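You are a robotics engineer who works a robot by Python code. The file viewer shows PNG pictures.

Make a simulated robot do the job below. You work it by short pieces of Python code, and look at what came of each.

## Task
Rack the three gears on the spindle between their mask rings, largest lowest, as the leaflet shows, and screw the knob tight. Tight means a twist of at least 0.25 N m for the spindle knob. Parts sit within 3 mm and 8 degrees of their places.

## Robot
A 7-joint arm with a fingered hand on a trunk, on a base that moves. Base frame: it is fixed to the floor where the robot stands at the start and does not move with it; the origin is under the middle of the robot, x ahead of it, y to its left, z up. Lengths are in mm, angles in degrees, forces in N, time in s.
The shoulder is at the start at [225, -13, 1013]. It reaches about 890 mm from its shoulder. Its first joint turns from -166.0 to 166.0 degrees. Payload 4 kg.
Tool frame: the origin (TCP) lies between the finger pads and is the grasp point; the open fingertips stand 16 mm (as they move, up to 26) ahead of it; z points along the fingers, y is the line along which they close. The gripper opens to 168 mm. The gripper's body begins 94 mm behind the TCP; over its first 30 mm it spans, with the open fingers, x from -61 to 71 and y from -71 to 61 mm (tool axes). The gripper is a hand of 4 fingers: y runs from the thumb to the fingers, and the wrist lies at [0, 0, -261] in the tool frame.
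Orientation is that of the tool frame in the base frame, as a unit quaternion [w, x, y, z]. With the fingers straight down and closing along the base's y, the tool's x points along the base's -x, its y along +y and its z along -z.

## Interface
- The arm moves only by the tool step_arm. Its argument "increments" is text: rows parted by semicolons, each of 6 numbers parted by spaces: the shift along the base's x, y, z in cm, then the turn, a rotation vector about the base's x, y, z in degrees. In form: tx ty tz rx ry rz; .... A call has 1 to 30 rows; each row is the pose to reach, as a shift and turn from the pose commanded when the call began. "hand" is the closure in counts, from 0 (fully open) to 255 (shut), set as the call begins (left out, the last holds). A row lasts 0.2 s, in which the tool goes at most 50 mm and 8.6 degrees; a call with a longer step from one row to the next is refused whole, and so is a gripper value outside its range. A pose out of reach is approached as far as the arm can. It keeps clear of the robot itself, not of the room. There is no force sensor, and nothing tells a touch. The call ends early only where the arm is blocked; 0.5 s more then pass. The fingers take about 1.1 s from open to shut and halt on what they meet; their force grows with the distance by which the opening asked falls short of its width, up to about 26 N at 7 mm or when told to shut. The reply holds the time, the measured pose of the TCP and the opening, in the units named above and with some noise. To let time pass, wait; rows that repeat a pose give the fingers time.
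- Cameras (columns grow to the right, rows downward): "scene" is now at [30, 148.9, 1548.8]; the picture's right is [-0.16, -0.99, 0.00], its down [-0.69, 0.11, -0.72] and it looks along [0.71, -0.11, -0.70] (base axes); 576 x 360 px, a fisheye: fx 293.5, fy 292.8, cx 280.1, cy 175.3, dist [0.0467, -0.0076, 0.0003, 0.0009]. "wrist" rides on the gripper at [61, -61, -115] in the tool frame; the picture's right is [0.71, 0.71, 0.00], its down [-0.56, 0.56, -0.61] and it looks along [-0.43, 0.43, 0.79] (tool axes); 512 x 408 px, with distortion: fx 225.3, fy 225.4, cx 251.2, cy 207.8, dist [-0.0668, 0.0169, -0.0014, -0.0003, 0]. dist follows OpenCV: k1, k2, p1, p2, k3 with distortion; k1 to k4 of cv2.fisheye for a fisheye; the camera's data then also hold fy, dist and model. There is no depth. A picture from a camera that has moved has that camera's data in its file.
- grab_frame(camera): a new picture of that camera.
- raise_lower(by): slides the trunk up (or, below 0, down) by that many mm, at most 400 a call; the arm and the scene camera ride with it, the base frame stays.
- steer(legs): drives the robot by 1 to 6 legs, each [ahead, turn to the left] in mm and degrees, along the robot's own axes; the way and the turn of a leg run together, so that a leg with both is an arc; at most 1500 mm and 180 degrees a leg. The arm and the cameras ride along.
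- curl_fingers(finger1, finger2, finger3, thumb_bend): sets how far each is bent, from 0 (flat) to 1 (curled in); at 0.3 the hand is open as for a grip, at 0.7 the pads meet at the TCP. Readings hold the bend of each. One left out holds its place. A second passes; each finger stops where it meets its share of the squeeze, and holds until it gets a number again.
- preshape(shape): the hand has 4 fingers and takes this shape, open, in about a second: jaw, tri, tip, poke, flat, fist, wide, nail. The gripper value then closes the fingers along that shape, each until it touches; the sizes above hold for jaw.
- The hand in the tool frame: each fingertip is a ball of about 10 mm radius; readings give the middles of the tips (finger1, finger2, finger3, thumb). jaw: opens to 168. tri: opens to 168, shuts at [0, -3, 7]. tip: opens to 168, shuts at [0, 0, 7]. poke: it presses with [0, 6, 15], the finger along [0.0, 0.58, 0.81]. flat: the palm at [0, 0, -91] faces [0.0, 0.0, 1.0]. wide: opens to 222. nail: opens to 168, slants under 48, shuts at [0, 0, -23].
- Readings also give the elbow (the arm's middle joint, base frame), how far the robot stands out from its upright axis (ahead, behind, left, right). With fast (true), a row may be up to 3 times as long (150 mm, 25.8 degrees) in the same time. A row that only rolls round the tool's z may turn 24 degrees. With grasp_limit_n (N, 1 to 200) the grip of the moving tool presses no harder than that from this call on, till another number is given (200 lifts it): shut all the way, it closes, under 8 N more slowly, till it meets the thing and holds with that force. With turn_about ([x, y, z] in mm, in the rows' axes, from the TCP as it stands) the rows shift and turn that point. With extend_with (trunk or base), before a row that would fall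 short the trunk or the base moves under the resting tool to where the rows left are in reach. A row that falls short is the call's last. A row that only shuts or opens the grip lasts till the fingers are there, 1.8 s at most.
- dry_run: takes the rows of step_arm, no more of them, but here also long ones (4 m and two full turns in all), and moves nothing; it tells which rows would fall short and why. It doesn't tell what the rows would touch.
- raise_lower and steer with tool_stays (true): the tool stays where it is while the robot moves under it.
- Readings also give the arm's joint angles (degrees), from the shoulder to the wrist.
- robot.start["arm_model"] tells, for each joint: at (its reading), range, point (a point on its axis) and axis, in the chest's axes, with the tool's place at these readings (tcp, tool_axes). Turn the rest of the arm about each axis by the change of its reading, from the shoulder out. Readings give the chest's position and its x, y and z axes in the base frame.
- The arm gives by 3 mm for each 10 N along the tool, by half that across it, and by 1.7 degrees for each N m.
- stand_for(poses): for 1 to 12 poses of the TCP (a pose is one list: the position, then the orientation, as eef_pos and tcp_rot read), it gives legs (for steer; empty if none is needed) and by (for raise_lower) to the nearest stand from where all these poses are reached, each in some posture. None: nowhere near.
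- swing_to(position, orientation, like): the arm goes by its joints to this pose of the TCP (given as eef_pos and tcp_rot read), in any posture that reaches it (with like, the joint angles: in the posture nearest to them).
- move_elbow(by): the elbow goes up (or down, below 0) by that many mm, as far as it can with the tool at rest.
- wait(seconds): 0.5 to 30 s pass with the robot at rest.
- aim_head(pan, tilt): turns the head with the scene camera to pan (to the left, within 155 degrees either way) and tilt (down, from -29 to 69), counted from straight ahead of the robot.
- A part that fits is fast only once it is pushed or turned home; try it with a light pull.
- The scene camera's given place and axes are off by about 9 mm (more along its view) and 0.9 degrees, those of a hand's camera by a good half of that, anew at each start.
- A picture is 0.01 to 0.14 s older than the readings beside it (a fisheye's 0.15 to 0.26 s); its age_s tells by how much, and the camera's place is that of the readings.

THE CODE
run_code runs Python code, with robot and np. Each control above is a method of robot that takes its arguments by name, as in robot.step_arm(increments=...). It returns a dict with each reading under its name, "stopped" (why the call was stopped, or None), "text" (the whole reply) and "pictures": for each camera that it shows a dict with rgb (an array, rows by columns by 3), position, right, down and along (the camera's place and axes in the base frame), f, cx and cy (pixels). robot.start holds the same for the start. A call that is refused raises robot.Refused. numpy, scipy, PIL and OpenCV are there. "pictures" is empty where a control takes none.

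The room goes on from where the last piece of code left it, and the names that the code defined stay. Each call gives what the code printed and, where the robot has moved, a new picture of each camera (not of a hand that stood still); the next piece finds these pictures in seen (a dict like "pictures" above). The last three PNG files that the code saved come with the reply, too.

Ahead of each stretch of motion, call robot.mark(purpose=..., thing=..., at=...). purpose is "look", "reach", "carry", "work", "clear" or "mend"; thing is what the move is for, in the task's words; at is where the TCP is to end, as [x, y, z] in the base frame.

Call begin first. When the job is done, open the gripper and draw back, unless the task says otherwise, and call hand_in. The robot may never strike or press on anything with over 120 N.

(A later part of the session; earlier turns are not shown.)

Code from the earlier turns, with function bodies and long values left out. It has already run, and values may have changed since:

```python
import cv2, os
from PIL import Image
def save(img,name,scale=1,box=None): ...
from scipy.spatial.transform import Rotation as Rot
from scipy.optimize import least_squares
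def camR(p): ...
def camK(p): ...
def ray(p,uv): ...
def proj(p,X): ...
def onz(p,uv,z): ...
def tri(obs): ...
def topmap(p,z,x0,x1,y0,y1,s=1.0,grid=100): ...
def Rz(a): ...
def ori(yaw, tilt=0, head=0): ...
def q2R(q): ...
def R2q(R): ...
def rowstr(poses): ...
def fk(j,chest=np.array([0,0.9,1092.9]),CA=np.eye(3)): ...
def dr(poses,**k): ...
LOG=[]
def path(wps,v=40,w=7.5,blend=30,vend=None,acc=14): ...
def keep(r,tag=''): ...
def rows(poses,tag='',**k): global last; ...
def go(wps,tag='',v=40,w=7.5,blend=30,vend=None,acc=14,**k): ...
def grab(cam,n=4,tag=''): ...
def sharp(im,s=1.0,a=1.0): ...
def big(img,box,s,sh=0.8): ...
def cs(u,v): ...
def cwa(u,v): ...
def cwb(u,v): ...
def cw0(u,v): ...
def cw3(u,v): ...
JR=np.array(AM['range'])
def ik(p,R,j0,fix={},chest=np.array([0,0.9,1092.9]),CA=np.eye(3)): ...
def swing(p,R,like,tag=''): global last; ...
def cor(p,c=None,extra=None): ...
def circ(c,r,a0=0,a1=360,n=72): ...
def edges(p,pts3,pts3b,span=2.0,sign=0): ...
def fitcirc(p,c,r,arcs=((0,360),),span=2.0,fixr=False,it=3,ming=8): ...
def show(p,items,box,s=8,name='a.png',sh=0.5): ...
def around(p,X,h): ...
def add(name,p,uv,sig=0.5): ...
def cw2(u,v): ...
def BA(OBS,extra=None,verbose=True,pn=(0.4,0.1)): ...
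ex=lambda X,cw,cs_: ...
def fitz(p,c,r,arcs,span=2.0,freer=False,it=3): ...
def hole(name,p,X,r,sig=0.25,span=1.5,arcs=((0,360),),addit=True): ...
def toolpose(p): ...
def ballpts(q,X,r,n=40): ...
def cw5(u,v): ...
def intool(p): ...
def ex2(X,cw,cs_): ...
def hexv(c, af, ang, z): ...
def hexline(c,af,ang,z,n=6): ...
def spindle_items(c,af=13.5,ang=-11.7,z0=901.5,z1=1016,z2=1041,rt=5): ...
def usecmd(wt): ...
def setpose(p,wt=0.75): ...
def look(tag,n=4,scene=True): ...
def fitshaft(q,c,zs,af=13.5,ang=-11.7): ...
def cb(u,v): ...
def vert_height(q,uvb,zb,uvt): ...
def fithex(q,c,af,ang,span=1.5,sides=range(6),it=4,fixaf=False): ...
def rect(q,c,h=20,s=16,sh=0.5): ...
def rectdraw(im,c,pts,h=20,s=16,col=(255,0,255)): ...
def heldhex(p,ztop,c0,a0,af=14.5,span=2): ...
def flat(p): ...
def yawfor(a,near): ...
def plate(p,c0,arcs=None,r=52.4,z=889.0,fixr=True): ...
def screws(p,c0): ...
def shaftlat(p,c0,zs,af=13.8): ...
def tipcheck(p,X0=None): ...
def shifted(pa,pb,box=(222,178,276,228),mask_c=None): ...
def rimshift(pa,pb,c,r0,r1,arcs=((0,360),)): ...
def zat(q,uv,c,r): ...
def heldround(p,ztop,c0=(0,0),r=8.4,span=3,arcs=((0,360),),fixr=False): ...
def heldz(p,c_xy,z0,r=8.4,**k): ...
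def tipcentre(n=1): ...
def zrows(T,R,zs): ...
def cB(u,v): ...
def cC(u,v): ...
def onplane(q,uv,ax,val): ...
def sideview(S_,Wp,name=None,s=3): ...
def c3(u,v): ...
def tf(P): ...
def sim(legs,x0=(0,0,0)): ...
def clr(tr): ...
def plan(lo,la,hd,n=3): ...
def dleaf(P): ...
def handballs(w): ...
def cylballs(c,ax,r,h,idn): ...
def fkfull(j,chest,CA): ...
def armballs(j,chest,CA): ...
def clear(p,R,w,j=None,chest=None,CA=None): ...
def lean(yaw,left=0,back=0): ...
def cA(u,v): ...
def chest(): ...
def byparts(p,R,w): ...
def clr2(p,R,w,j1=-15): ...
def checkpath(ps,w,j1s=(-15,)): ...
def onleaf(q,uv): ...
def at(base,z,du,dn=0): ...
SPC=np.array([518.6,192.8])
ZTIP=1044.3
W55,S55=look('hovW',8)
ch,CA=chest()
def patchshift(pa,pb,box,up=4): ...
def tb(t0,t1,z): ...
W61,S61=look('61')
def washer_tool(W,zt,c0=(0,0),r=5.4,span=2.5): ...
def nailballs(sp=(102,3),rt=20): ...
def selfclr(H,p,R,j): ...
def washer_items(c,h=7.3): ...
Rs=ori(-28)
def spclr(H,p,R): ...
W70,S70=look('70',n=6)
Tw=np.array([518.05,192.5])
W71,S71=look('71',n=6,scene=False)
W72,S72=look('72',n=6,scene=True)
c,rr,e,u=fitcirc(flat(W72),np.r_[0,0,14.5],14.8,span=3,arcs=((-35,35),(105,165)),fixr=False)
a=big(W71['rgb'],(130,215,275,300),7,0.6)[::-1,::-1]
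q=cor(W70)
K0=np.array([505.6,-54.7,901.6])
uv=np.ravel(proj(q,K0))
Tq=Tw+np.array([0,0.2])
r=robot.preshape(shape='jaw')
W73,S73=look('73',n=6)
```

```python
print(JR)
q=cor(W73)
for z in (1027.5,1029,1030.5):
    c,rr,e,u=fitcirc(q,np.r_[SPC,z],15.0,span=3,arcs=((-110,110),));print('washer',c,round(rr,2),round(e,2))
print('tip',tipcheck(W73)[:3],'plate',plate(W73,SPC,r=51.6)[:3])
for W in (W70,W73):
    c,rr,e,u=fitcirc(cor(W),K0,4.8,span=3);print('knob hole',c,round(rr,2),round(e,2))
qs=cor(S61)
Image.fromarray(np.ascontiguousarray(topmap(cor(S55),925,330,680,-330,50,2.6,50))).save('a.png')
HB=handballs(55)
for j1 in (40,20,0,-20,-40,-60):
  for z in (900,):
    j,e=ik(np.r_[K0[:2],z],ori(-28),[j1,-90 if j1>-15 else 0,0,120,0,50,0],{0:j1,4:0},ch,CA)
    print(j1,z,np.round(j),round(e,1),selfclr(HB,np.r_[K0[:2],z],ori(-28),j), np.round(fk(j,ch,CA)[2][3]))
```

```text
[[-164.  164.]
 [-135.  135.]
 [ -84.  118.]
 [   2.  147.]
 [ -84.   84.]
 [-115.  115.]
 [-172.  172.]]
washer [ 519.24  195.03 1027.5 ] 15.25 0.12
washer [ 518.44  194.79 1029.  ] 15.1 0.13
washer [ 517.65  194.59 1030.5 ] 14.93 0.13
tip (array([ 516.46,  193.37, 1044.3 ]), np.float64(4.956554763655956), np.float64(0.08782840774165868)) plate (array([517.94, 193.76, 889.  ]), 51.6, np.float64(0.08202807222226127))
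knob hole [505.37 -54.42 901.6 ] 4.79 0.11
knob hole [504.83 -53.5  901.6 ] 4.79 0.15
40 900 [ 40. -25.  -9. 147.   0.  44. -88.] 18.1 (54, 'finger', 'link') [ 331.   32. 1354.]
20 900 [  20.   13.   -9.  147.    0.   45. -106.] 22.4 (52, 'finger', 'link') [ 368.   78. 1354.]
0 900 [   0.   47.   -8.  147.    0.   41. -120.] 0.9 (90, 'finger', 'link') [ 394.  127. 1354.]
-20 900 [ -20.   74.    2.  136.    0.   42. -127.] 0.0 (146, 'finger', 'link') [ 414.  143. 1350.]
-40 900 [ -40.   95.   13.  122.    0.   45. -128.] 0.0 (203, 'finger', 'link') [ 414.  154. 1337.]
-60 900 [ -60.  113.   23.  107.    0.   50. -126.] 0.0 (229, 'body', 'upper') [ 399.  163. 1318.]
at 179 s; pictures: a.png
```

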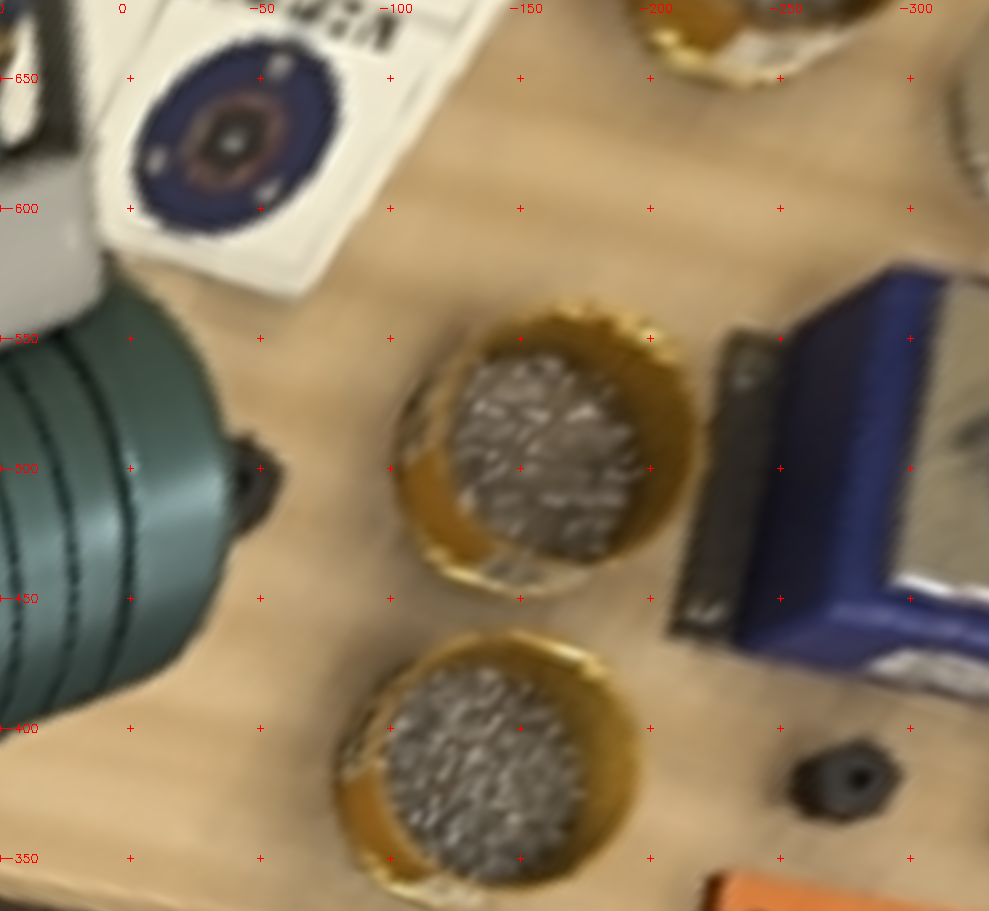

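```python
ch,CA=chest() if isinstance(chest(),tuple) else (ch,CA)
print(ch,CA)
for j1 in (35,20,10,0,-10,-20,-30,-40,-60):
    j,e=ik(np.r_[K0[:2],901],ori(-28),[j1,50,0,130,0,45,-120],{0:j1,4:0},ch,CA)
    P,A=fkfull(j,ch,CA)
    print(j1,np.round(j),round(e,1),'j2axis',np.round(P[1]),'j3',np.round(P[2]),clear(np.r_[K0[:2],901],ori(-28),55,j,ch,CA))
for tag,v in LOG:
    if 'joint angles' in v and tag and tag not in ('',): print(tag,np.round(v['eef_pos']),np.round(v['joint angles']),np.round(v['chest position']))
```

```text
]
 [ 0.19  0.98  0.  ]
 [ 0.    0.    1.  ]]
35 [ 35. -15. -10. 147.   0.  45. -92.] 20.8 j2axis [ 346.   39. 1009.] j3 [ 346.   39. 1089.] {'leaf': (37, 'tip'), 'wall': (393, 'shoulder'), 'back': (331, 'finger'), 'spindle': (146, 'shoulder')}
20 [  20.   13.  -10.  147.    0.   45. -106.] 21.5 j2axis [ 373.   73. 1009.] j3 [ 373.   73. 1089.] {'leaf': (37, 'tip'), 'wall': (352, 'shoulder'), 'back': (331, 'finger'), 'spindle': (105, 'link')}
10 [  10.   31.   -9.  147.    0.   44. -114.] 13.5 j2axis [ 385.   99. 1009.] j3 [ 385.   99. 1089.] {'leaf': (37, 'tip'), 'wall': (324, 'shoulder'), 'back': (331, 'finger'), 'spindle': (78, 'link')}
0 [   0.   47.   -8.  147.    0.   41. -120.] 0.2 j2axis [ 393.  127. 1009.] j3 [ 393.  127. 1089.] {'leaf': (37, 'tip'), 'wall': (296, 'shoulder'), 'back': (331, 'finger'), 'spindle': (56, 'link')}
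-10 [ -10.   62.   -3.  142.    0.   41. -125.] 0.0 j2axis [ 396.  156. 1009.] j3 [ 396.  156. 1089.] {'leaf': (37, 'tip'), 'wall': (269, 'shoulder'), 'back': (331, 'finger'), 'spindle': (44, 'link')}
-20 [ -20.   74.    2.  136.    0.   42. -127.] 0.0 j2axis [ 394.  185. 1009.] j3 [ 394.  185. 1089.] {'leaf': (37, 'tip'), 'wall': (241, 'shoulder'), 'back': (331, 'finger'), 'spindle': (40, 'link')}
-30 [ -30.   85.    7.  129.    0.   44. -128.] 0.0 j2axis [ 387.  213. 1009.] j3 [ 387.  213. 1089.] {'leaf': (37, 'tip'), 'wall': (216, 'shoulder'), 'back': (331, 'finger'), 'spindle': (47, 'shoulder')}
-40 [ -40.   95.   13.  122.    0.   45. -128.] 0.0 j2axis [ 376.  239. 1009.] j3 [ 376.  239. 1089.] {'leaf': (37, 'tip'), 'wall': (192, 'shoulder'), 'back': (331, 'finger'), 'spindle': (66, 'shoulder')}
-60 [ -60.  113.   23.  107.    0.   50. -126.] 0.0 j2axis [ 339.  284. 1009.] j3 [ 339.  284. 1089.] {'leaf': (37, 'tip'), 'wall': (154, 'shoulder'), 'back': (331, 'finger'), 'spindle': (116, 'link')}
look1 [ 519.   79. 1166.] [ 36. -60.  17.  61. -84. 100.  79.] [  -0.    0. 1093.]
hoverG [ 414.   19. 1005.] [ 34. -61. -14. 130.  -0.  64. -18.] [   0.    1. 1093.]
atG [421.  19. 915.] [ 33. -60.  -3. 139.   0.  44. -19.] [   0.    1. 1093.]
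downG [420.  18. 901.] [ 36. -64.   1. 138.   0.  41. -18.] [   0.    1. 1093.]
gripG [420.  18. 901.] [ 36. -64.   1. 138.   0.  41. -18.] [   0.    1. 1093.]
hovS [ 518.  190. 1106.] [ 14. -52.  12.  81.   0.  87.  -7.] [   0.    1. 1093.]
tipG [ 518.  193. 1044.] [ 16. -55.  13.  91.   0.  76.  -6.] [   0.    1. 1093.]
shG [ 519.  192. 1026.] [ 17. -55.  14.  93.   0.  73.  -6.] [   0.    1. 1093.]
lowG [518. 194. 956.] [ 18. -57.  19. 100.   0.  60.  -6.] [   0.    1. 1093.]
relG [518. 194. 956.] [ 18. -57.  19. 100.   0.  60.  -6.] [   0.    1. 1093.]
hovL [ 415. -556. 1003.] [ 69. -16.  45.  50.  -1.  85. -92.] [  -0.    1. 1093.]
atL [ 423. -552.  900.] [ 72. -21.  50.  62.  -0.  68. -89.] [   0.    1. 1093.]
gripL [ 423. -552.  900.] [ 72. -21.  50.  62.  -0.  68. -89.] [   0.    1. 1093.]
hovSL [ 518.  190. 1072.] [ 18. -58.  14.  85.   1.  82. -28.] [   0.    1. 1093.]
tipL [ 517.  192. 1042.] [ 20. -59.  15.  89.  -0.  76. -28.] [   0.    1. 1093.]
shL [ 517.  192. 1026.] [ 20. -60.  16.  91.   0.  73. -28.] [   0.    1. 1093.]
lowL [516. 192. 956.] [ 22. -62.  21.  99.   0.  61. -27.] [   0.    1. 1093.]
relL [517. 192. 957.] [ 22. -61.  21.  98.   0.  61. -27.] [   0.    1. 1093.]
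hovR [541.  73. 930.] [ 33. -59.  20. 105.  -0.  55. -41.] [   1.    0. 1093.]
atR [543.  76. 898.] [ 33. -59.  24. 106.  -0.  49. -41.] [   2.    0. 1093.]
gripR [543.  75. 898.] [ 33. -59.  24. 106.  -0.  49. -41.] [   1.    0. 1093.]
liftR [543.  75. 915.] [ 33. -58.  22. 106.  -0.  52. -42.] [   2.    0. 1093.]
hovSR [ 520.  193. 1071.] [ 15. -53.  13.  86.   0.  81. -29.] [   2.    0. 1093.]
shR [ 519.  194. 1029.] [ 19. -58.  16.  91.  -0.  74. -28.] [   1.    0. 1093.]
lowR [519. 192. 958.] [ 21. -60.  21.  98.  -0.  61. -28.] [   1.    0. 1093.]
upR [ 520.  192. 1085.] [ 15. -54.  12.  84.  -0.  84. -29.] [   2.    0. 1093.]
head [ 520.  192. 1085.] [ 15. -54.  12.  84.  -0.  84. -29.] [   1.    0. 1093.]
drive1 [ 519.  194. 1085.] [ 23. -64. -20. 118.   0.  82. -37.] [ 120.  181. 1093.]
drive2 [ 517.  194. 1085.] [ 20. -71. -30. 126.   0.  84. -28.] [ 173.  171. 1093.]
entM [ 724.  375. 1011.] [ -3. -44.  20.  88.  -0.  72.   1.] [ 173.  171. 1093.]
atM [772. 351. 898.] [ -3. -39.  36.  86.   4.  60.   1.] [ 173.  171. 1093.]
gripM [772. 351. 898.] [ -3. -39.  36.  87.   4.  60.   1.] [ 173.  171. 1092.]
hovSM [ 517.  195. 1070.] [ 17. -67. -32. 129.  -0.  82.  -7.] [ 172.  170. 1093.]
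tipM [ 519.  195. 1042.] [ 15. -71. -31. 134.  10.  78. -11.] [ 172.  171. 1093.]
shM [ 518.  193. 1030.] [ 15. -70. -31. 137.   8.  75. -10.] [ 172.  171. 1093.]
lowM [518. 193. 973.] [ 24. -80. -20. 141.   4.  61.  -5.] [ 172.  171. 1093.]
relM [518. 193. 973.] [ 24. -80. -20. 141.   4.  61.  -5.] [ 172.  171. 1093.]
hovY [590. 345. 935.] [ 14. -76.  10. 117.  -0.  52.   5.] [ 171.  171. 1092.]
atY [590. 348. 901.] [ 14. -76.  15. 119.  -0.  46.   5.] [ 171.  171. 1092.]
gripY [589. 346. 902.] [ 14. -76.  15. 119.  -0.  46.   5.] [ 171.  171. 1092.]
liftY [588. 347. 918.] [ 14. -76.  12. 118.  -0.  49.   5.] [ 171.  171. 1092.]
hovSY [ 519.  192. 1073.] [ 27. -79. -25. 124.  -1.  81.  -5.] [ 171.  171. 1092.]
shY [ 519.  192. 1035.] [ 27. -79. -24. 132.  -0.  73.  -5.] [ 171.  171. 1092.]
lowY [519. 194. 994.] [ 27. -79. -22. 138.  -0.  64.  -5.] [ 171.  171. 1092.]
relY [519. 194. 994.] [ 27. -79. -22. 138.  -0.  64.  -5.] [ 171.  171. 1092.]
atS [488. 292. 898.] [  8. -80.  -8. 148.   0.  40.   5.] [ 172.  171. 1089.]
gripS [488. 292. 898.] [  8. -80.  -8. 148.   0.  40.   5.] [ 172.  171. 1089.]
hovSS [ 516.  193. 1070.] [ 31. -84. -24. 124.   1.  80.  -5.] [ 172.  171. 1090.]
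shS [ 517.  194. 1030.] [ 31. -84. -22. 130.   1.  72.  -5.] [ 172.  171. 1090.]
lowS [ 519.  192. 1005.] [ 31. -84. -20. 134.   0.  66.  -5.] [ 172.  170. 1090.]
relS [ 517.  193. 1004.] [ 31. -84. -20. 134.   1.  66.  -5.] [ 172.  171. 1090.]
atB [695. 367. 898.] [ 13. -65.  30.  96.  -0.  54. -14.] [ 172.  171. 1090.]
gripB [695. 367. 898.] [ 13. -65.  30.  96.  -0.  54. -14.] [ 172.  171. 1090.]
hovSB [ 518.  193. 1070.] [ 30. -82. -24. 124.   0.  80. -15.] [ 172.  170. 1090.]
lowB [ 519.  193. 1024.] [ 30. -82. -22. 132.   0.  70. -15.] [ 172.  171. 1090.]
relB [ 519.  192. 1024.] [ 30. -82. -22. 132.   0.  70. -15.] [ 172.  171. 1090.]
hovW [882. 329. 920.] [ -5. -27.  55.  48.   0.  77. -11.] [ 172.  170. 1089.]
wdown [884. 328. 896.] [ -4. -28.  57.  50.   0.  74. -11.] [ 172.  170. 1090.]
wdown2 [884. 327. 896.] [ -4. -28.  57.  50.   0.  74. -12.] [ 171.  172. 1089.]
wclose [884. 326. 897.] [ -4. -27.  57.  49.  -0.  74. -11.] [ 172.  172. 1089.]
wlift [884. 326. 913.] [ -5. -27.  56.  48.   0.  76. -12.] [ 172.  171. 1089.]
wcage [884. 326. 897.] [ -5. -27.  56.  50.   0.  74. -12.] [ 172.  171. 1089.]
wdrag [562. 348. 898.] [ 18. -85.  14. 120.  -0.  46. -24.] [ 173.  171. 1086.]
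wup [563. 349. 917.] [ 18. -84.  11. 119.  -0.  49. -24.] [ 173.  171. 1086.]
wnail [562. 349. 904.] [ 18. -84.  13. 120.  -0.  47. -24.] [ 173.  171. 1086.]
wnail2 [562. 348. 881.] [ 18. -84.  16. 121.  -0.  42. -24.] [ 173.  171. 1086.]
wnail3 [562. 348. 874.] [ 18. -84.  17. 122.  -0.  41. -24.] [ 173.  171. 1086.]
wnail4 [563. 350. 870.] [ 18. -84.  18. 122.  -0.  41. -24.] [ 171.  170. 1087.]
wpinch [564. 350. 870.] [ 18. -84.  18. 122.  -0.  40. -24.] [ 171.  170. 1087.]
wlift2 [563. 350. 884.] [ 17. -84.  16. 121.  -0.  43. -24.] [ 172.  170. 1087.]
wlift3 [563. 349. 906.] [ 17. -84.  12. 120.  -0.  47. -24.] [ 172.  170. 1087.]
hovSW [ 518.  194. 1072.] [ 36. -89. -19. 120.   0.  80. -20.] [ 172.  170. 1089.]
tipW [ 518.  193. 1035.] [ 37. -90. -18. 126.   0.  72. -21.] [ 172.  170. 1089.]
lowW [ 518.  193. 1015.] [ 37. -90. -17. 129.   0.  68. -20.] [ 171.  170. 1089.]
relW [ 519.  190. 1072.] [ 36. -88. -20. 120.   0.  80. -21.] [ 172.  170. 1089.]
jaw [ 519.  190. 1072.] [ 36. -88. -20. 120.   0.  80. -21.] [ 172.  170. 1089.]
at 179 s; pictures: none, as the robot has not moved
```

```python
Rk=ori(-42.5);Kc=np.array([505.3,-54.3])
wp=[(np.array([560,90,1075.]),ori(-32)),(np.array([545,-35,1040.]),ori(-39)),(np.array([507,-54,975.]),Rk),(np.r_[Kc,945],Rk)]
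ps=path(wp,v=32,w=6,blend=40,acc=9)
print(len(ps),dr(ps))
print(dr(ps+zrows(Kc,Rk,[925,910,901.5])))
for p,R in ps[::2]:
    out=[]
    for j1 in (35,15,-10):
        j,e=ik(p,R,[j1,0,-10,120,0,60,-60],{0:j1,4:0},ch,CA);out.append((int(j[1]),int(j[3]),round(e),selfclr(HB,p,R,j)[0]))
    print(np.round(p),out,clear(p,R,100))
```

```text
14 every row is in reach
every row is in reach
[ 521.  185. 1072.] [(-85, 120, 0, 97), (-60, 129, 0, 51), (-13, 135, 0, 20)] {'leaf': (151, 'tip'), 'wall': (215, 'finger'), 'back': (353, 'finger'), 'spindle': (40, 'tip')}
[ 538.  145. 1073.] [(-74, 122, 0, 85), (-46, 130, 0, 47), (3, 133, 0, 21)] {'leaf': (129, 'tip'), 'wall': (252, 'finger'), 'back': (330, 'finger'), 'spindle': (26, 'tip')}
[ 555.   87. 1072.] [(-58, 123, 0, 78), (-26, 129, 0, 54), (22, 129, 0, 46)] {'leaf': (101, 'tip'), 'wall': (306, 'finger'), 'back': (303, 'finger'), 'spindle': (60, 'tip')}
[ 553.   29. 1058.] [(-43, 127, 0, 71), (-7, 131, 0, 55), (38, 128, 0, 69)] {'leaf': (83, 'tip'), 'wall': (365, 'finger'), 'back': (296, 'finger'), 'spindle': (110, 'tip')}
[ 543.  -24. 1037.] [(-28, 130, 0, 68), (8, 132, 0, 63), (49, 126, 0, 103)] {'leaf': (69, 'tip'), 'wall': (421, 'finger'), 'back': (297, 'finger'), 'spindle': (158, 'finger')}
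[519. -48. 993.] [(-19, 140, 0, 48), (18, 140, 0, 59), (58, 132, 0, 105)] {'leaf': (62, 'tip'), 'wall': (451, 'finger'), 'back': (318, 'finger'), 'spindle': (159, 'tip')}
[506. -54. 954.] [(-15, 146, 2, 40), (22, 146, 0, 54), (61, 137, 0, 106)] {'leaf': (52, 'tip'), 'wall': (460, 'finger'), 'back': (330, 'finger'), 'spindle': (156, 'finger')}
at 179 s; pictures: scene, wrist
```

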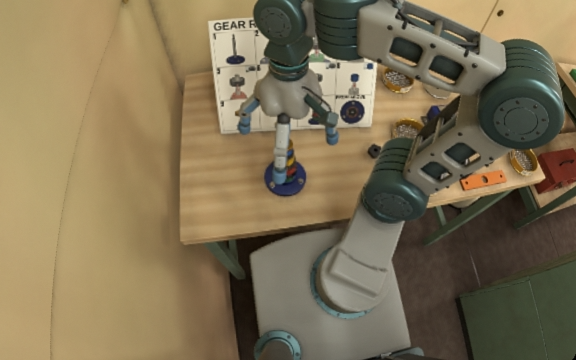

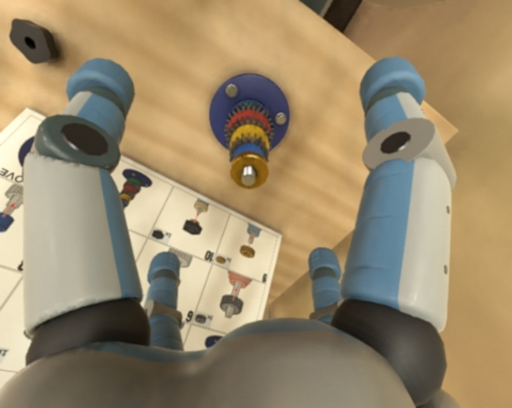

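```python
wp=[(np.array([532,160,1080.]),ori(-29)),(np.array([560,85,1077.]),ori(-33)),(np.array([545,-35,1038.]),ori(-39)),(np.array([507,-54,975.]),Rk),(np.r_[Kc,938],Rk)]
ps=path(wp,v=30,w=6,blend=35,acc=9)
print(len(ps),dr(ps))
robot.mark(purpose='reach',thing='spindle knob',at=[505.3,-54.3,901.5])
r=rows(ps,'hovK',hand=170,grasp_limit_n=15)
W74,S74=look('74',n=6)
q=cor(W74);c,rr,e,u=fitcirc(q,K0,4.8,span=3);print('knob hole',c,round(rr,2),round(e,2))
Image.fromarray(np.hstack([big(W74['rgb'],(196,120,296,220),7,0.6),cv2.resize(rect(q,np.r_[Kc,901.6],35,10),(700,700))])).save('a.png')
```

```text
15 every row is in reach
hovK t 182.5 n 15 pos [505.2, -56.0, 938.7] err [-0.1 -1.7  0.7] [-0.13  0.3   0.19] w 54.9 stopped None
   j [64.8, -63.4, -8.6, 138.2, 0.3, 50.7, -60.3] tips [[37.4, -0.3, 7.3], [-0.6, 36.8, 6.8], [-36.9, 0.0, 7.3], [0.2, -36.8, 6.8]] chest [171.7, 170.3, 1088.9]
knob hole [506.38 -54.97 901.6 ] 5.02 0.0
at 183 s; pictures: scene, wrist, a.png
```

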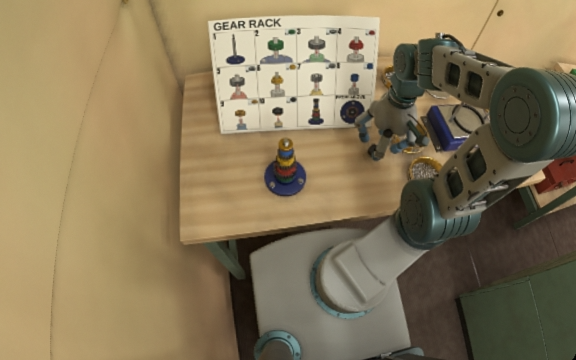

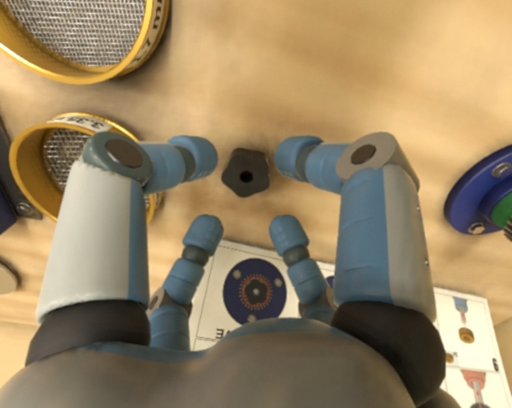

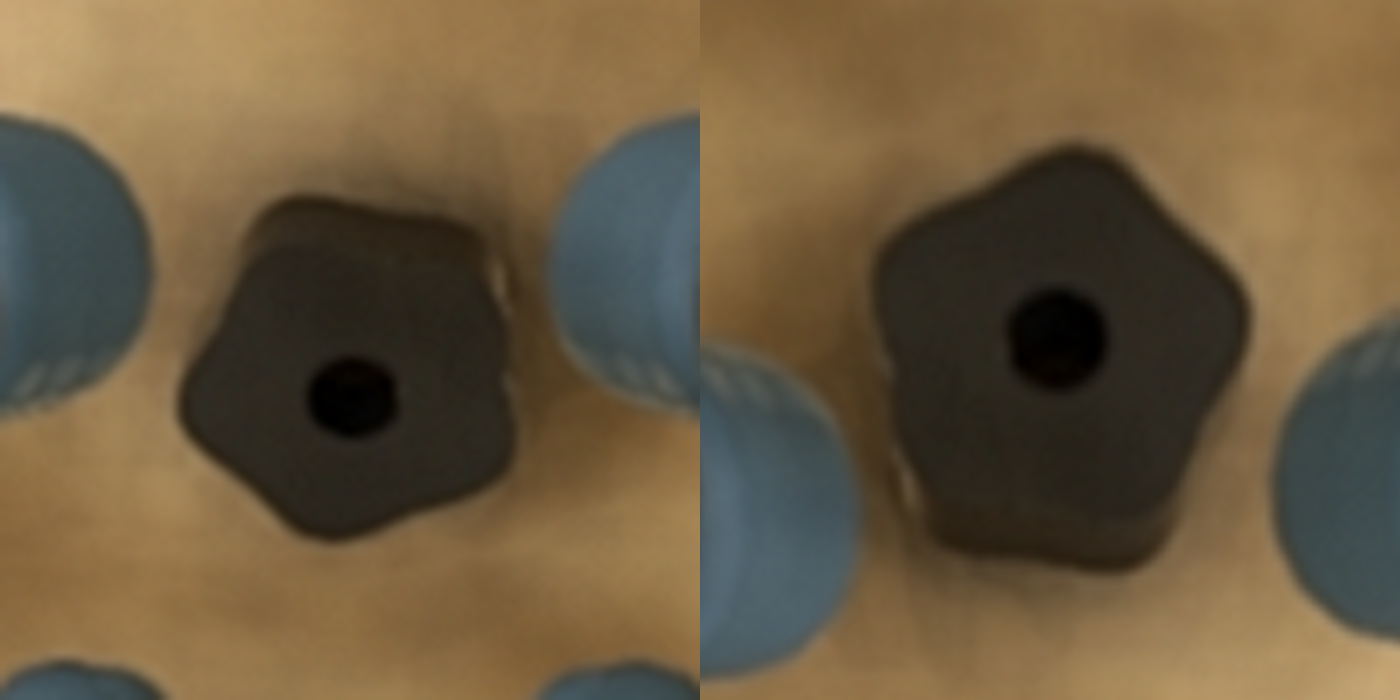

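```python
obs=[]
for W in (W70,W73,W74):
    q=cor(W);c,rr,e,u=fitcirc(q,K0,4.8,span=3,ming=3);obs.append((q,np.ravel(proj(q,c))));print(c,rr,e,len(u))
A=np.zeros((3,3));b=np.zeros(3)
for q,uv in obs:
    d=np.ravel(ray(q,uv[None]));d/=np.linalg.norm(d);M=np.eye(3)-np.outer(d,d);A+=M;b+=M@q['position']
K1=np.linalg.solve(A,b);print('knob top',K1)
q=cor(W74)
Image.fromarray(np.ascontiguousarray(topmap(q,915,420,600,-240,0,4,20))).save('a.png')
Image.fromarray(big(S74['rgb'],(255,125,315,205),12,0.6)).save('s.png')
```

```text
[505.37 -54.42 901.6 ] 4.785030444368098 0.10920589871839548 72
[504.83 -53.5  901.6 ] 4.790546725437424 0.14938301890799632 72
[506.38 -54.97 901.6 ] 5.0218417384498775 0.003365060652138485 72
knob top [505.64 -54.65 901.13]
at 183 s; pictures: a.png, s.png
```

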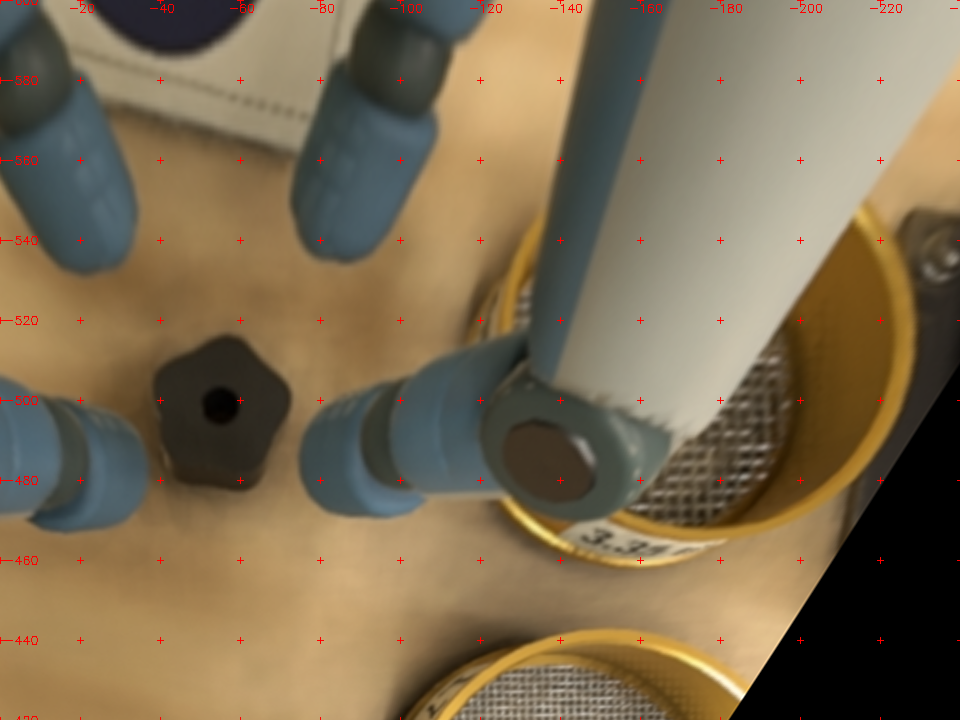

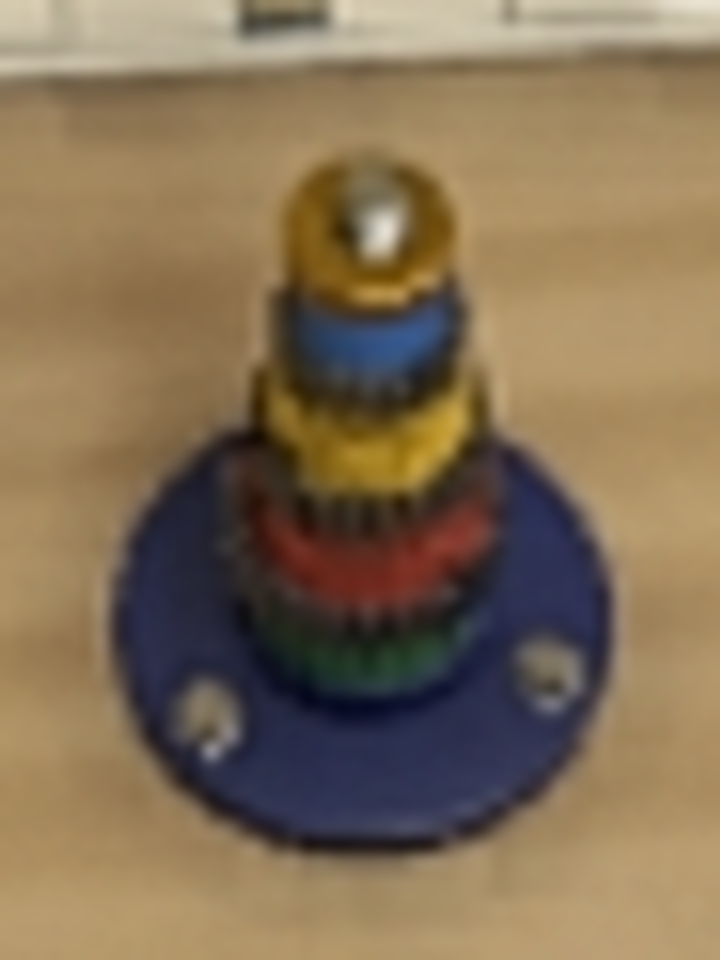

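```python
Tk=np.array([505.9,-54.2])
r=rows(zrows(Tk,Rk,[930,918,908,903,901.6]),'atK')
W75,_=look('75',n=4,scene=False)
q=cor(W75);c,rr,e,u=fitcirc(q,np.r_[Tk,901.3],4.9,span=3,ming=3);print('knob hole',c,round(rr,2),round(e,2))
print('in tool',heldround(W75,-0.3,(0,0),4.9,span=3)[:3])
assert np.hypot(*(c[:2]-Tk))<2.5
r=rows(zrows(Tk,Rk,[901.6]*3),'gripK',hand=255,grasp_limit_n=16)
W76,_=look('76',n=4,scene=False)
for W in (W75,W76):
    c,rr,e,u=fitcirc(flat(W),np.r_[0,0,-0.3],4.9,span=3,ming=3);print('flat',c,round(rr,2),round(e,2))
Image.fromarray(np.hstack([big(W['rgb'],(196,150,296,250),7,0.6) for W in (W75,W76)])).save('a.png')
```

```text
atK t 184.0 n 5 pos [505.1, -53.9, 903.0] err [-0.8  0.3  1.4] [-0.13  0.3   0.19] w 54.9 stopped None
   j [72.8, -73.4, 1.5, 136.2, 0.3, 42.6, -58.3] tips [[37.4, -0.3, 7.3], [-0.6, 36.8, 6.8], [-36.9, 0.0, 7.3], [0.2, -36.8, 6.8]] chest [171.8, 170.4, 1088.5]
knob hole [506.24 -54.99 901.3 ] 5.14 0.07
in tool (array([ 0.34, -0.16, -0.3 ]), np.float64(5.109348038915828), np.float64(0.07565416041742701))
gripK t 185.4 n 3 pos [504.8, -54.3, 903.0] err [-1.1 -0.1  1.4] [-0.13  0.3   0.19] w 32.3 stopped None
   j [72.8, -73.3, 1.4, 136.3, 0.3, 42.5, -58.4] tips [[25.0, 0.0, 5.9], [0.3, 26.5, 6.7], [-25.6, -0.3, 6.9], [-0.2, -23.1, 5.2]] chest [171.5, 170.2, 1088.5]
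flat [ 0.34 -0.16 -0.3 ] 5.11 0.08
flat [ 0.28  1.98 -0.3 ] 5.01 0.15
at 185 s; pictures: scene, wrist, a.png
```

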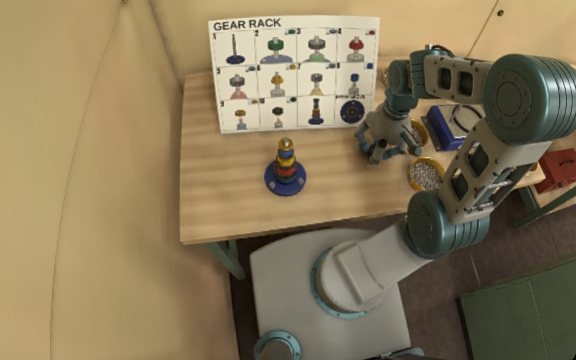

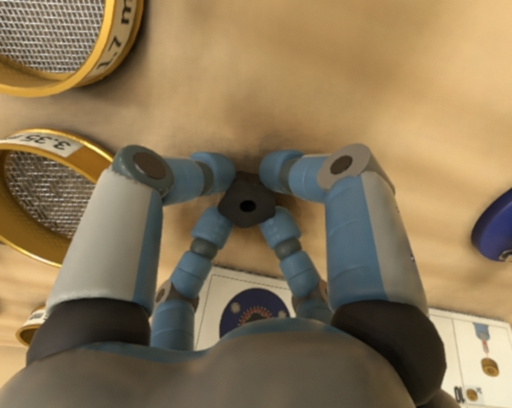

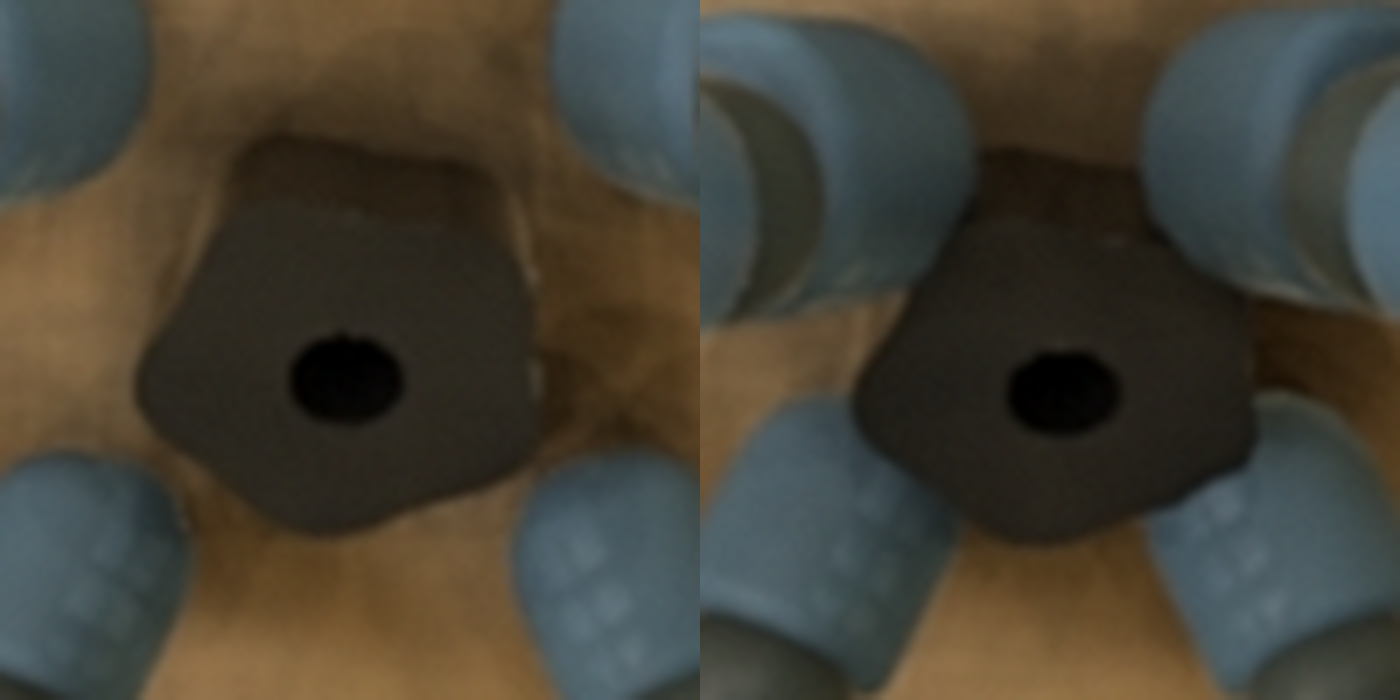

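```python
def kout(th,sh): return sh[0]+sh[1]*np.cos(5*th)+sh[2]*np.cos(10*th)
def kpts(x,sh,th,dz=0,rad=None):
    # x: cx,cy,cz(top),phi,tiltx,tilty (deg); th relative to a lobe
    r=kout(th,sh) if rad is None else rad
    P=np.c_[r*np.cos(th),r*np.sin(th),np.full(len(th),float(dz))]
    R=Rot.from_rotvec(np.radians([x[4],x[5],0])).as_matrix()@Rot.from_rotvec(np.radians([0,0,x[3]])).as_matrix()
    return P@R.T+x[:3]
def kfit(q,x0,sh0,segs,free,freesh=(),it=4,span=2.5,ming=3,verbose=True):
    """segs: list of (kind,a0,a1) in absolute flat angles; kind top/bot/hole"""
    x=np.array(x0,float);sh=np.array(sh0,float)
    def model(x,sh,kind,th):
        t=th-np.radians(x[3])
        return kpts(x,sh,t,-sh[3] if kind=='bot' else 0,sh[4] if kind=='hole' else None)
    for k in range(it):
        D=[]
        for kind,a0,a1 in segs:
            th=np.radians(np.arange(a0,a1,12. if kind=='hole' else 3.));A=model(x,sh,kind,th);B=model(x,sh,kind,th+.01)
            uv,g,ok=edges(q,A,B,span if k==0 else 1.3);ok&=g>ming
            t=proj(q,B)-proj(q,A);n=np.c_[-t[:,1],t[:,0]];n/=np.linalg.norm(n,axis=1)[:,None]
            D.append((kind,th[ok]-np.radians(x[3]),uv[ok],n[ok]))
        def f(v):
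            xx=x.copy();ss=sh.copy();xx[list(free)]=v[:len(free)];ss[list(freesh)]=v[len(free):]
            return np.concatenate([((proj(q,kpts(xx,ss,t,-ss[3] if kind=='bot' else 0,ss[4] if kind=='hole' else None)).reshape(-1,2)-uv)*n).sum(1) for kind,t,uv,n in D if len(t)])
        s=least_squares(f,np.r_[x[list(free)],sh[list(freesh)]],loss='cauchy',f_scale=0.25)
        x[list(free)]=s.x[:len(free)];sh[list(freesh)]=s.x[len(free):]
    sd=np.sqrt(np.diag(np.linalg.pinv(s.jac.T@s.jac)))*0.25
    if verbose: print('x',np.round(x,2),'shape',np.round(sh,2),'res',round(np.median(np.abs(s.fun)),2),'sd',np.round(sd,2))
    return x,sh,D
def kitems(x,sh):
    th=np.radians(np.arange(0,360,4.))
    return [kpts(x,sh,th),(kpts(x,sh,th,-sh[3]),(0,255,255)),kpts(x,sh,th[::5],0,sh[4])]
segsA=[('top',-50,140),('bot',185,270),('hole',0,360)]
xa,KSH,Da=kfit(flat(W75),[0.6,0.1,-0.8,36,0,0],[17.9,1.4,0.2,12,5.0],segsA,(0,1,3),(0,1,2,3,4))
segsB=[('top',-60,150),('bot',208,243),('hole',0,360)]
xa2,_,_=kfit(flat(W75),xa,KSH,segsB,(0,1,2,3,4,5))
xb,_,Db=kfit(flat(W76),xa+[0,2.1,0,0,0,0],KSH,segsB,(0,1,3))
xb2,_,Db=kfit(flat(W76),xb,KSH,segsB,(0,1,2,3,4,5))
def bright(q,g=1.0):
    p=dict(q);p['rgb']=(255*(q['rgb']/255.)**0.55).astype(np.uint8);return p
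Image.fromarray(np.hstack([show(bright(flat(W75)),kitems(xa,KSH),(210,160,285,235),10,None),show(bright(flat(W76)),kitems(xb,KSH),(210,160,285,235),10,None)])).save('a.png')
```

```text
x [ 0.59  0.11 -0.8  33.71  0.    0.  ] shape [18.41  1.31  0.05 12.8   5.14] res 0.07 sd [0.05 0.04 0.34 0.05 0.05 0.04 0.19 0.04]
x [ 0.51  0.04 -0.62 33.78 -0.24  0.17] shape [18.41  1.31  0.05 12.8   5.14] res 0.07 sd [0.14 0.13 0.27 0.53 0.35 0.4 ]
x [ 0.54  2.02 -0.8  35.69  0.    0.  ] shape [18.41  1.31  0.05 12.8   5.14] res 0.2 sd [0.05 0.05 0.58]
x [ 0.18  1.98 -0.14 33.48 -2.57 -0.63] shape [18.41  1.31  0.05 12.8   5.14] res 0.1 sd [0.12 0.12 0.25 0.5  0.38 0.45]
at 185 s; pictures: a.png
```

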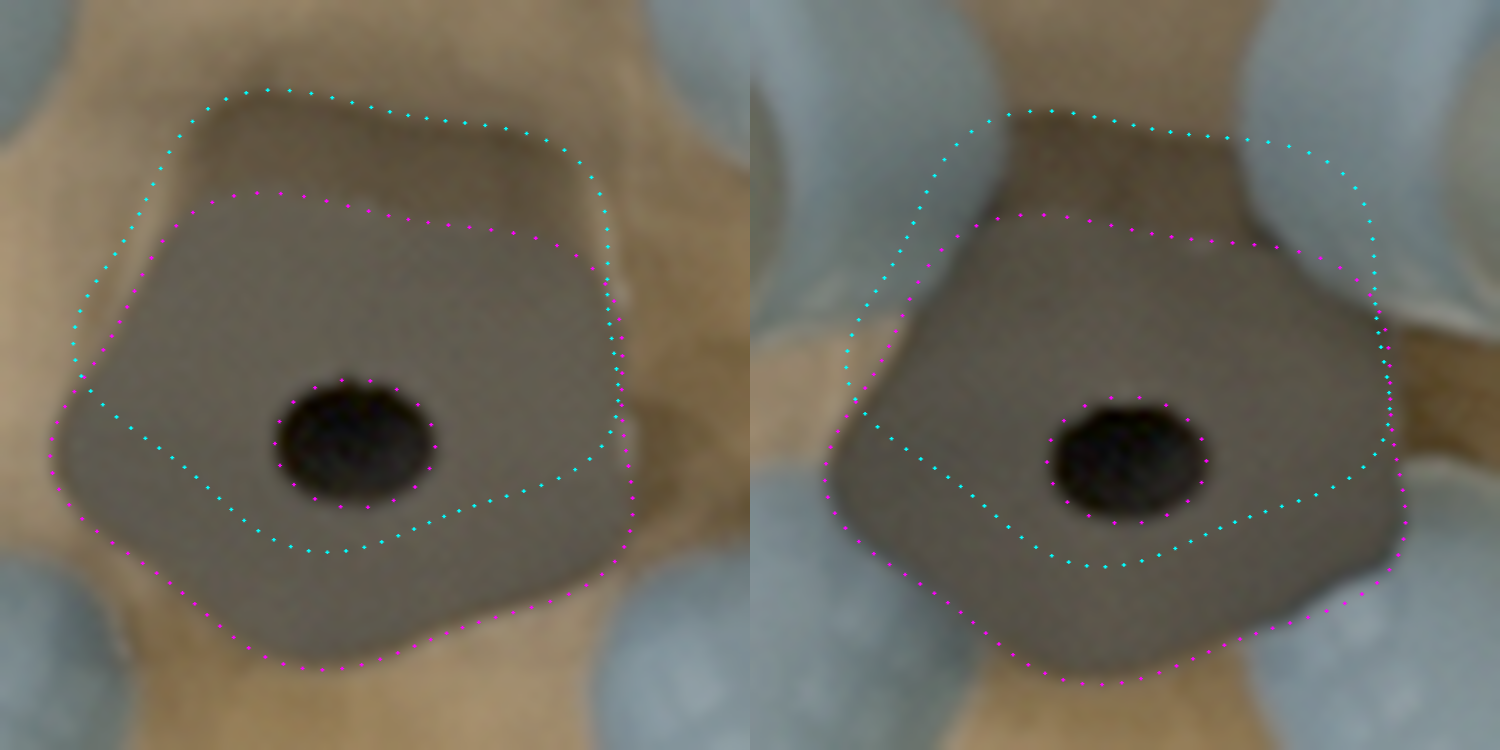

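```python
YS=110;Rs=ori(YS)
off=(Rz(YS)@np.array([0.4,1.5,0]))[:2] if np.shape(Rz(10))==(3,3) else None
print(off)
Th=np.array([518.3,193.0])-off
wp=[(np.array([506,-54,935.]),ori(-40)),(np.array([512,-45,1020.]),ori(0)),(np.array([535,45,1098.]),ori(55)),(np.r_[Th,1099],Rs)]
ps=path(wp,v=23,w=8.2,blend=22,acc=7)
print(len(ps),dr(ps))
print(checkpath(ps[::2],33,(50,)))
robot.mark(purpose='carry',thing='spindle knob',at=[float(Th[0]),float(Th[1]),1064])
r=rows(ps,'hovSK')
W77,S77=look('77',n=6)
xc,_,_=kfit(flat(W77),xb2,KSH,segsB,(0,1,2,3,4,5))
show(bright(flat(W77)),kitems(xc,KSH),(200,125,295,235),9,'a.png');
```

```text
[-1.55 -0.14]
23 every row is in reach
{'leaf': (51, 'tip', [506.0, -54.0, 908.0]), 'wall': (227, 'finger', [520.0, 193.0, 1099.0]), 'back': (330, 'j6', [529.0, 22.0, 1078.0]), 'spindle': (31, 'tip', [522.0, 174.0, 1099.0])}
hovSK t 190.5 n 23 pos [518.6, 191.3, 1098.9] err [-1.25 -1.84 -0.1 ] [-0.13 -0.19  0.11] w 30.9 stopped None
   j [43.0, -96.1, -15.4, 110.9, 2.1, 84.4, -160.2] tips [[25.0, 0.0, 5.9], [0.3, 26.5, 6.7], [-26.4, 0.9, 7.4], [0.1, -22.0, 5.7]] chest [171.6, 170.2, 1088.5]
x [ 0.74  2.71 -0.92 32.99 -2.02 -0.46] shape [18.41  1.31  0.05 12.8   5.14] res 0.08 sd [0.12 0.12 0.25 0.48 0.38 0.45]
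at 190 s; pictures: scene, wrist, a.png
```

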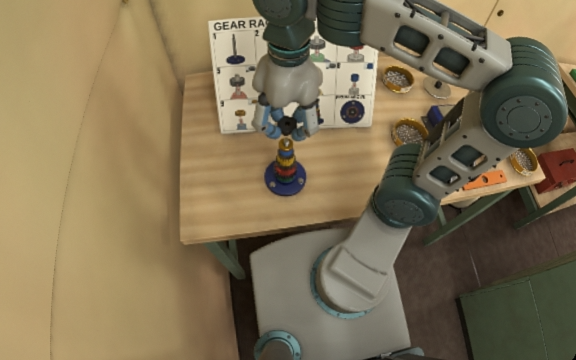

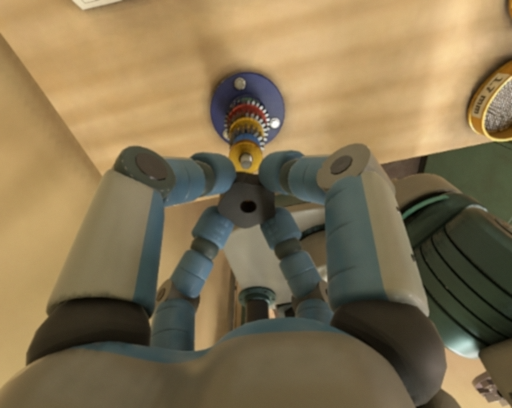

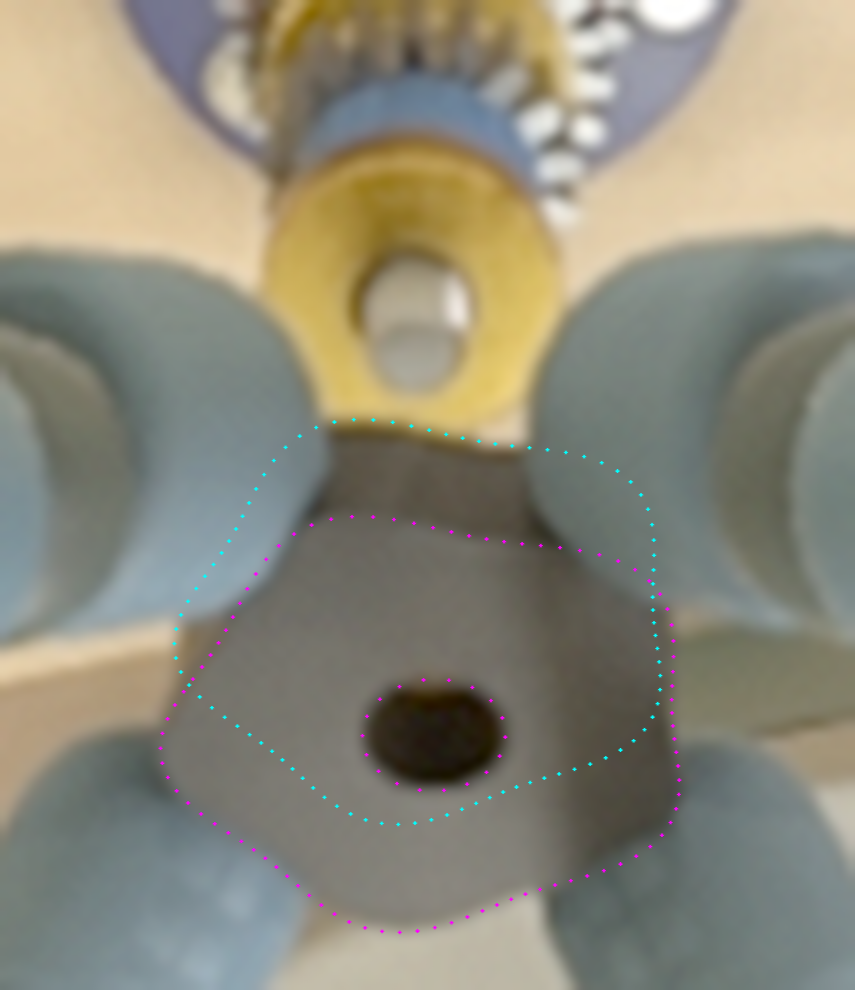

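```python
q=flat(W77)
dz=ZTIP-1099
c,rr,e,u=fitcirc(q,np.r_[0,0,dz],4.3,span=2.5);print('tip',c,rr,e);ct=c
c,rr,e,u=fitcirc(q,np.r_[0,0,1028.8-1099],6.0,span=2.5,arcs=((110,340),));print('washer hole',c,rr,e);cw=c
c,rr,e,u=fitcirc(q,np.r_[0,0,1028.2-1099],15.1,span=2.5,arcs=((115,150),(300,335),(25,65)),fixr=True);print('washer out',c,rr,e);co=c
c,rr,e,u=fitcirc(q,np.r_[0,0,889-1099],51.6,span=3,arcs=((90,150),(300,360)),fixr=True);print('plate',c,rr,e)
print('base: tip',tipcheck(W77)[:3],'plate',plate(W77,SPC,r=51.6)[:3])
show(q,[circ(ct,4.3,0,360,20),(circ(cw,6.0,0,360,24),(0,255,0)),(circ(co,15.1,0,360,48),(0,255,255))],(222,134,270,182),18,'a.png');
```

```text
tip [ -0.07  -1.15 -54.7 ] 4.659347803155623 0.10730535382758788
washer hole [  2.2   -0.17 -70.2 ] 5.912656781270885 0.18896330781479165
washer out [  1.32  -0.55 -70.8 ] 15.1 0.12824618457944315
plate [   1.58    0.04 -210.  ] 51.6 0.173778574551541
base: tip (array([ 519.75,  193.63, 1044.3 ]), np.float64(4.656970639983608), np.float64(0.12881850442367782)) plate (array([518.21, 194.63, 889.  ]), 51.6, np.float64(0.1753749356734886))
at 190 s; pictures: a.png
```

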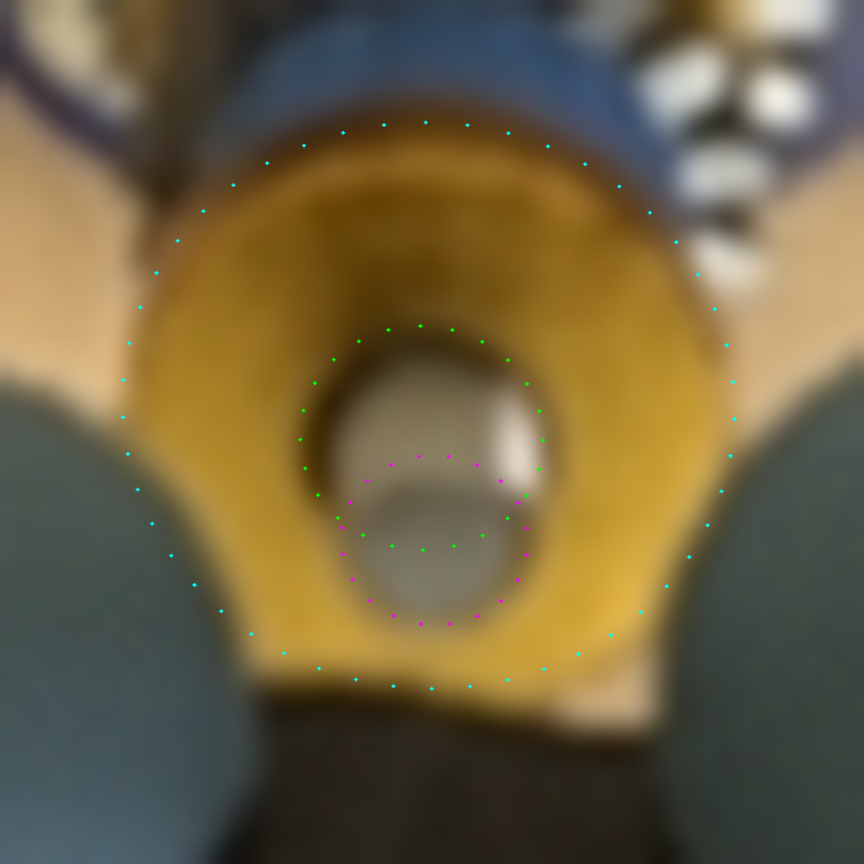

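```python
Th=np.array([520.8,193.3])
r=rows([(np.array([520.5,193.3,1092.]),Rs)]+zrows(Th,Rs,[1083,1075,1070]),'nearK')
W78,S78=look('78',n=6)
q=flat(W78)
c,rr,e,u=fitcirc(q,np.r_[1,1,889-1070],51.6,span=3,arcs=((90,150),(300,360)),fixr=True);print('plate',c,rr,e)
print('base plate',plate(W78,SPC,r=51.6)[:3])
xd,_,_=kfit(flat(W78),xc,KSH,segsB,(0,1,2,3,4,5))
Image.fromarray(np.hstack([big(W78['rgb'],(200,70,295,235),6,0.5),big(S78['rgb'],(255,100,321,210),9,0.6)])).save('a.png')
```

```text
nearK t 191.8 n 4 pos [520.6, 194.1, 1068.8] err [-0.2  0.8 -1.2] [-0.07 -0.09  0.11] w 31.3 stopped None
   j [43.8, -96.3, -14.4, 115.9, 0.9, 78.5, -159.4] tips [[25.0, 0.0, 5.9], [0.3, 26.5, 6.7], [-26.0, -0.1, 6.5], [0.0, -23.7, 5.5]] chest [171.5, 170.3, 1088.5]
plate [   1.76    1.63 -181.  ] 51.6 0.17591552091858276
base plate (array([517.19, 194.2 , 889.  ]), 51.6, np.float64(0.17352515747504071))
x [ 0.41  2.29 -0.39 32.64 -1.13 -0.79] shape [18.41  1.31  0.05 12.8   5.14] res 0.17 sd [0.13 0.13 0.26 0.7  0.55 0.48]
at 192 s; pictures: scene, wrist, a.png
```

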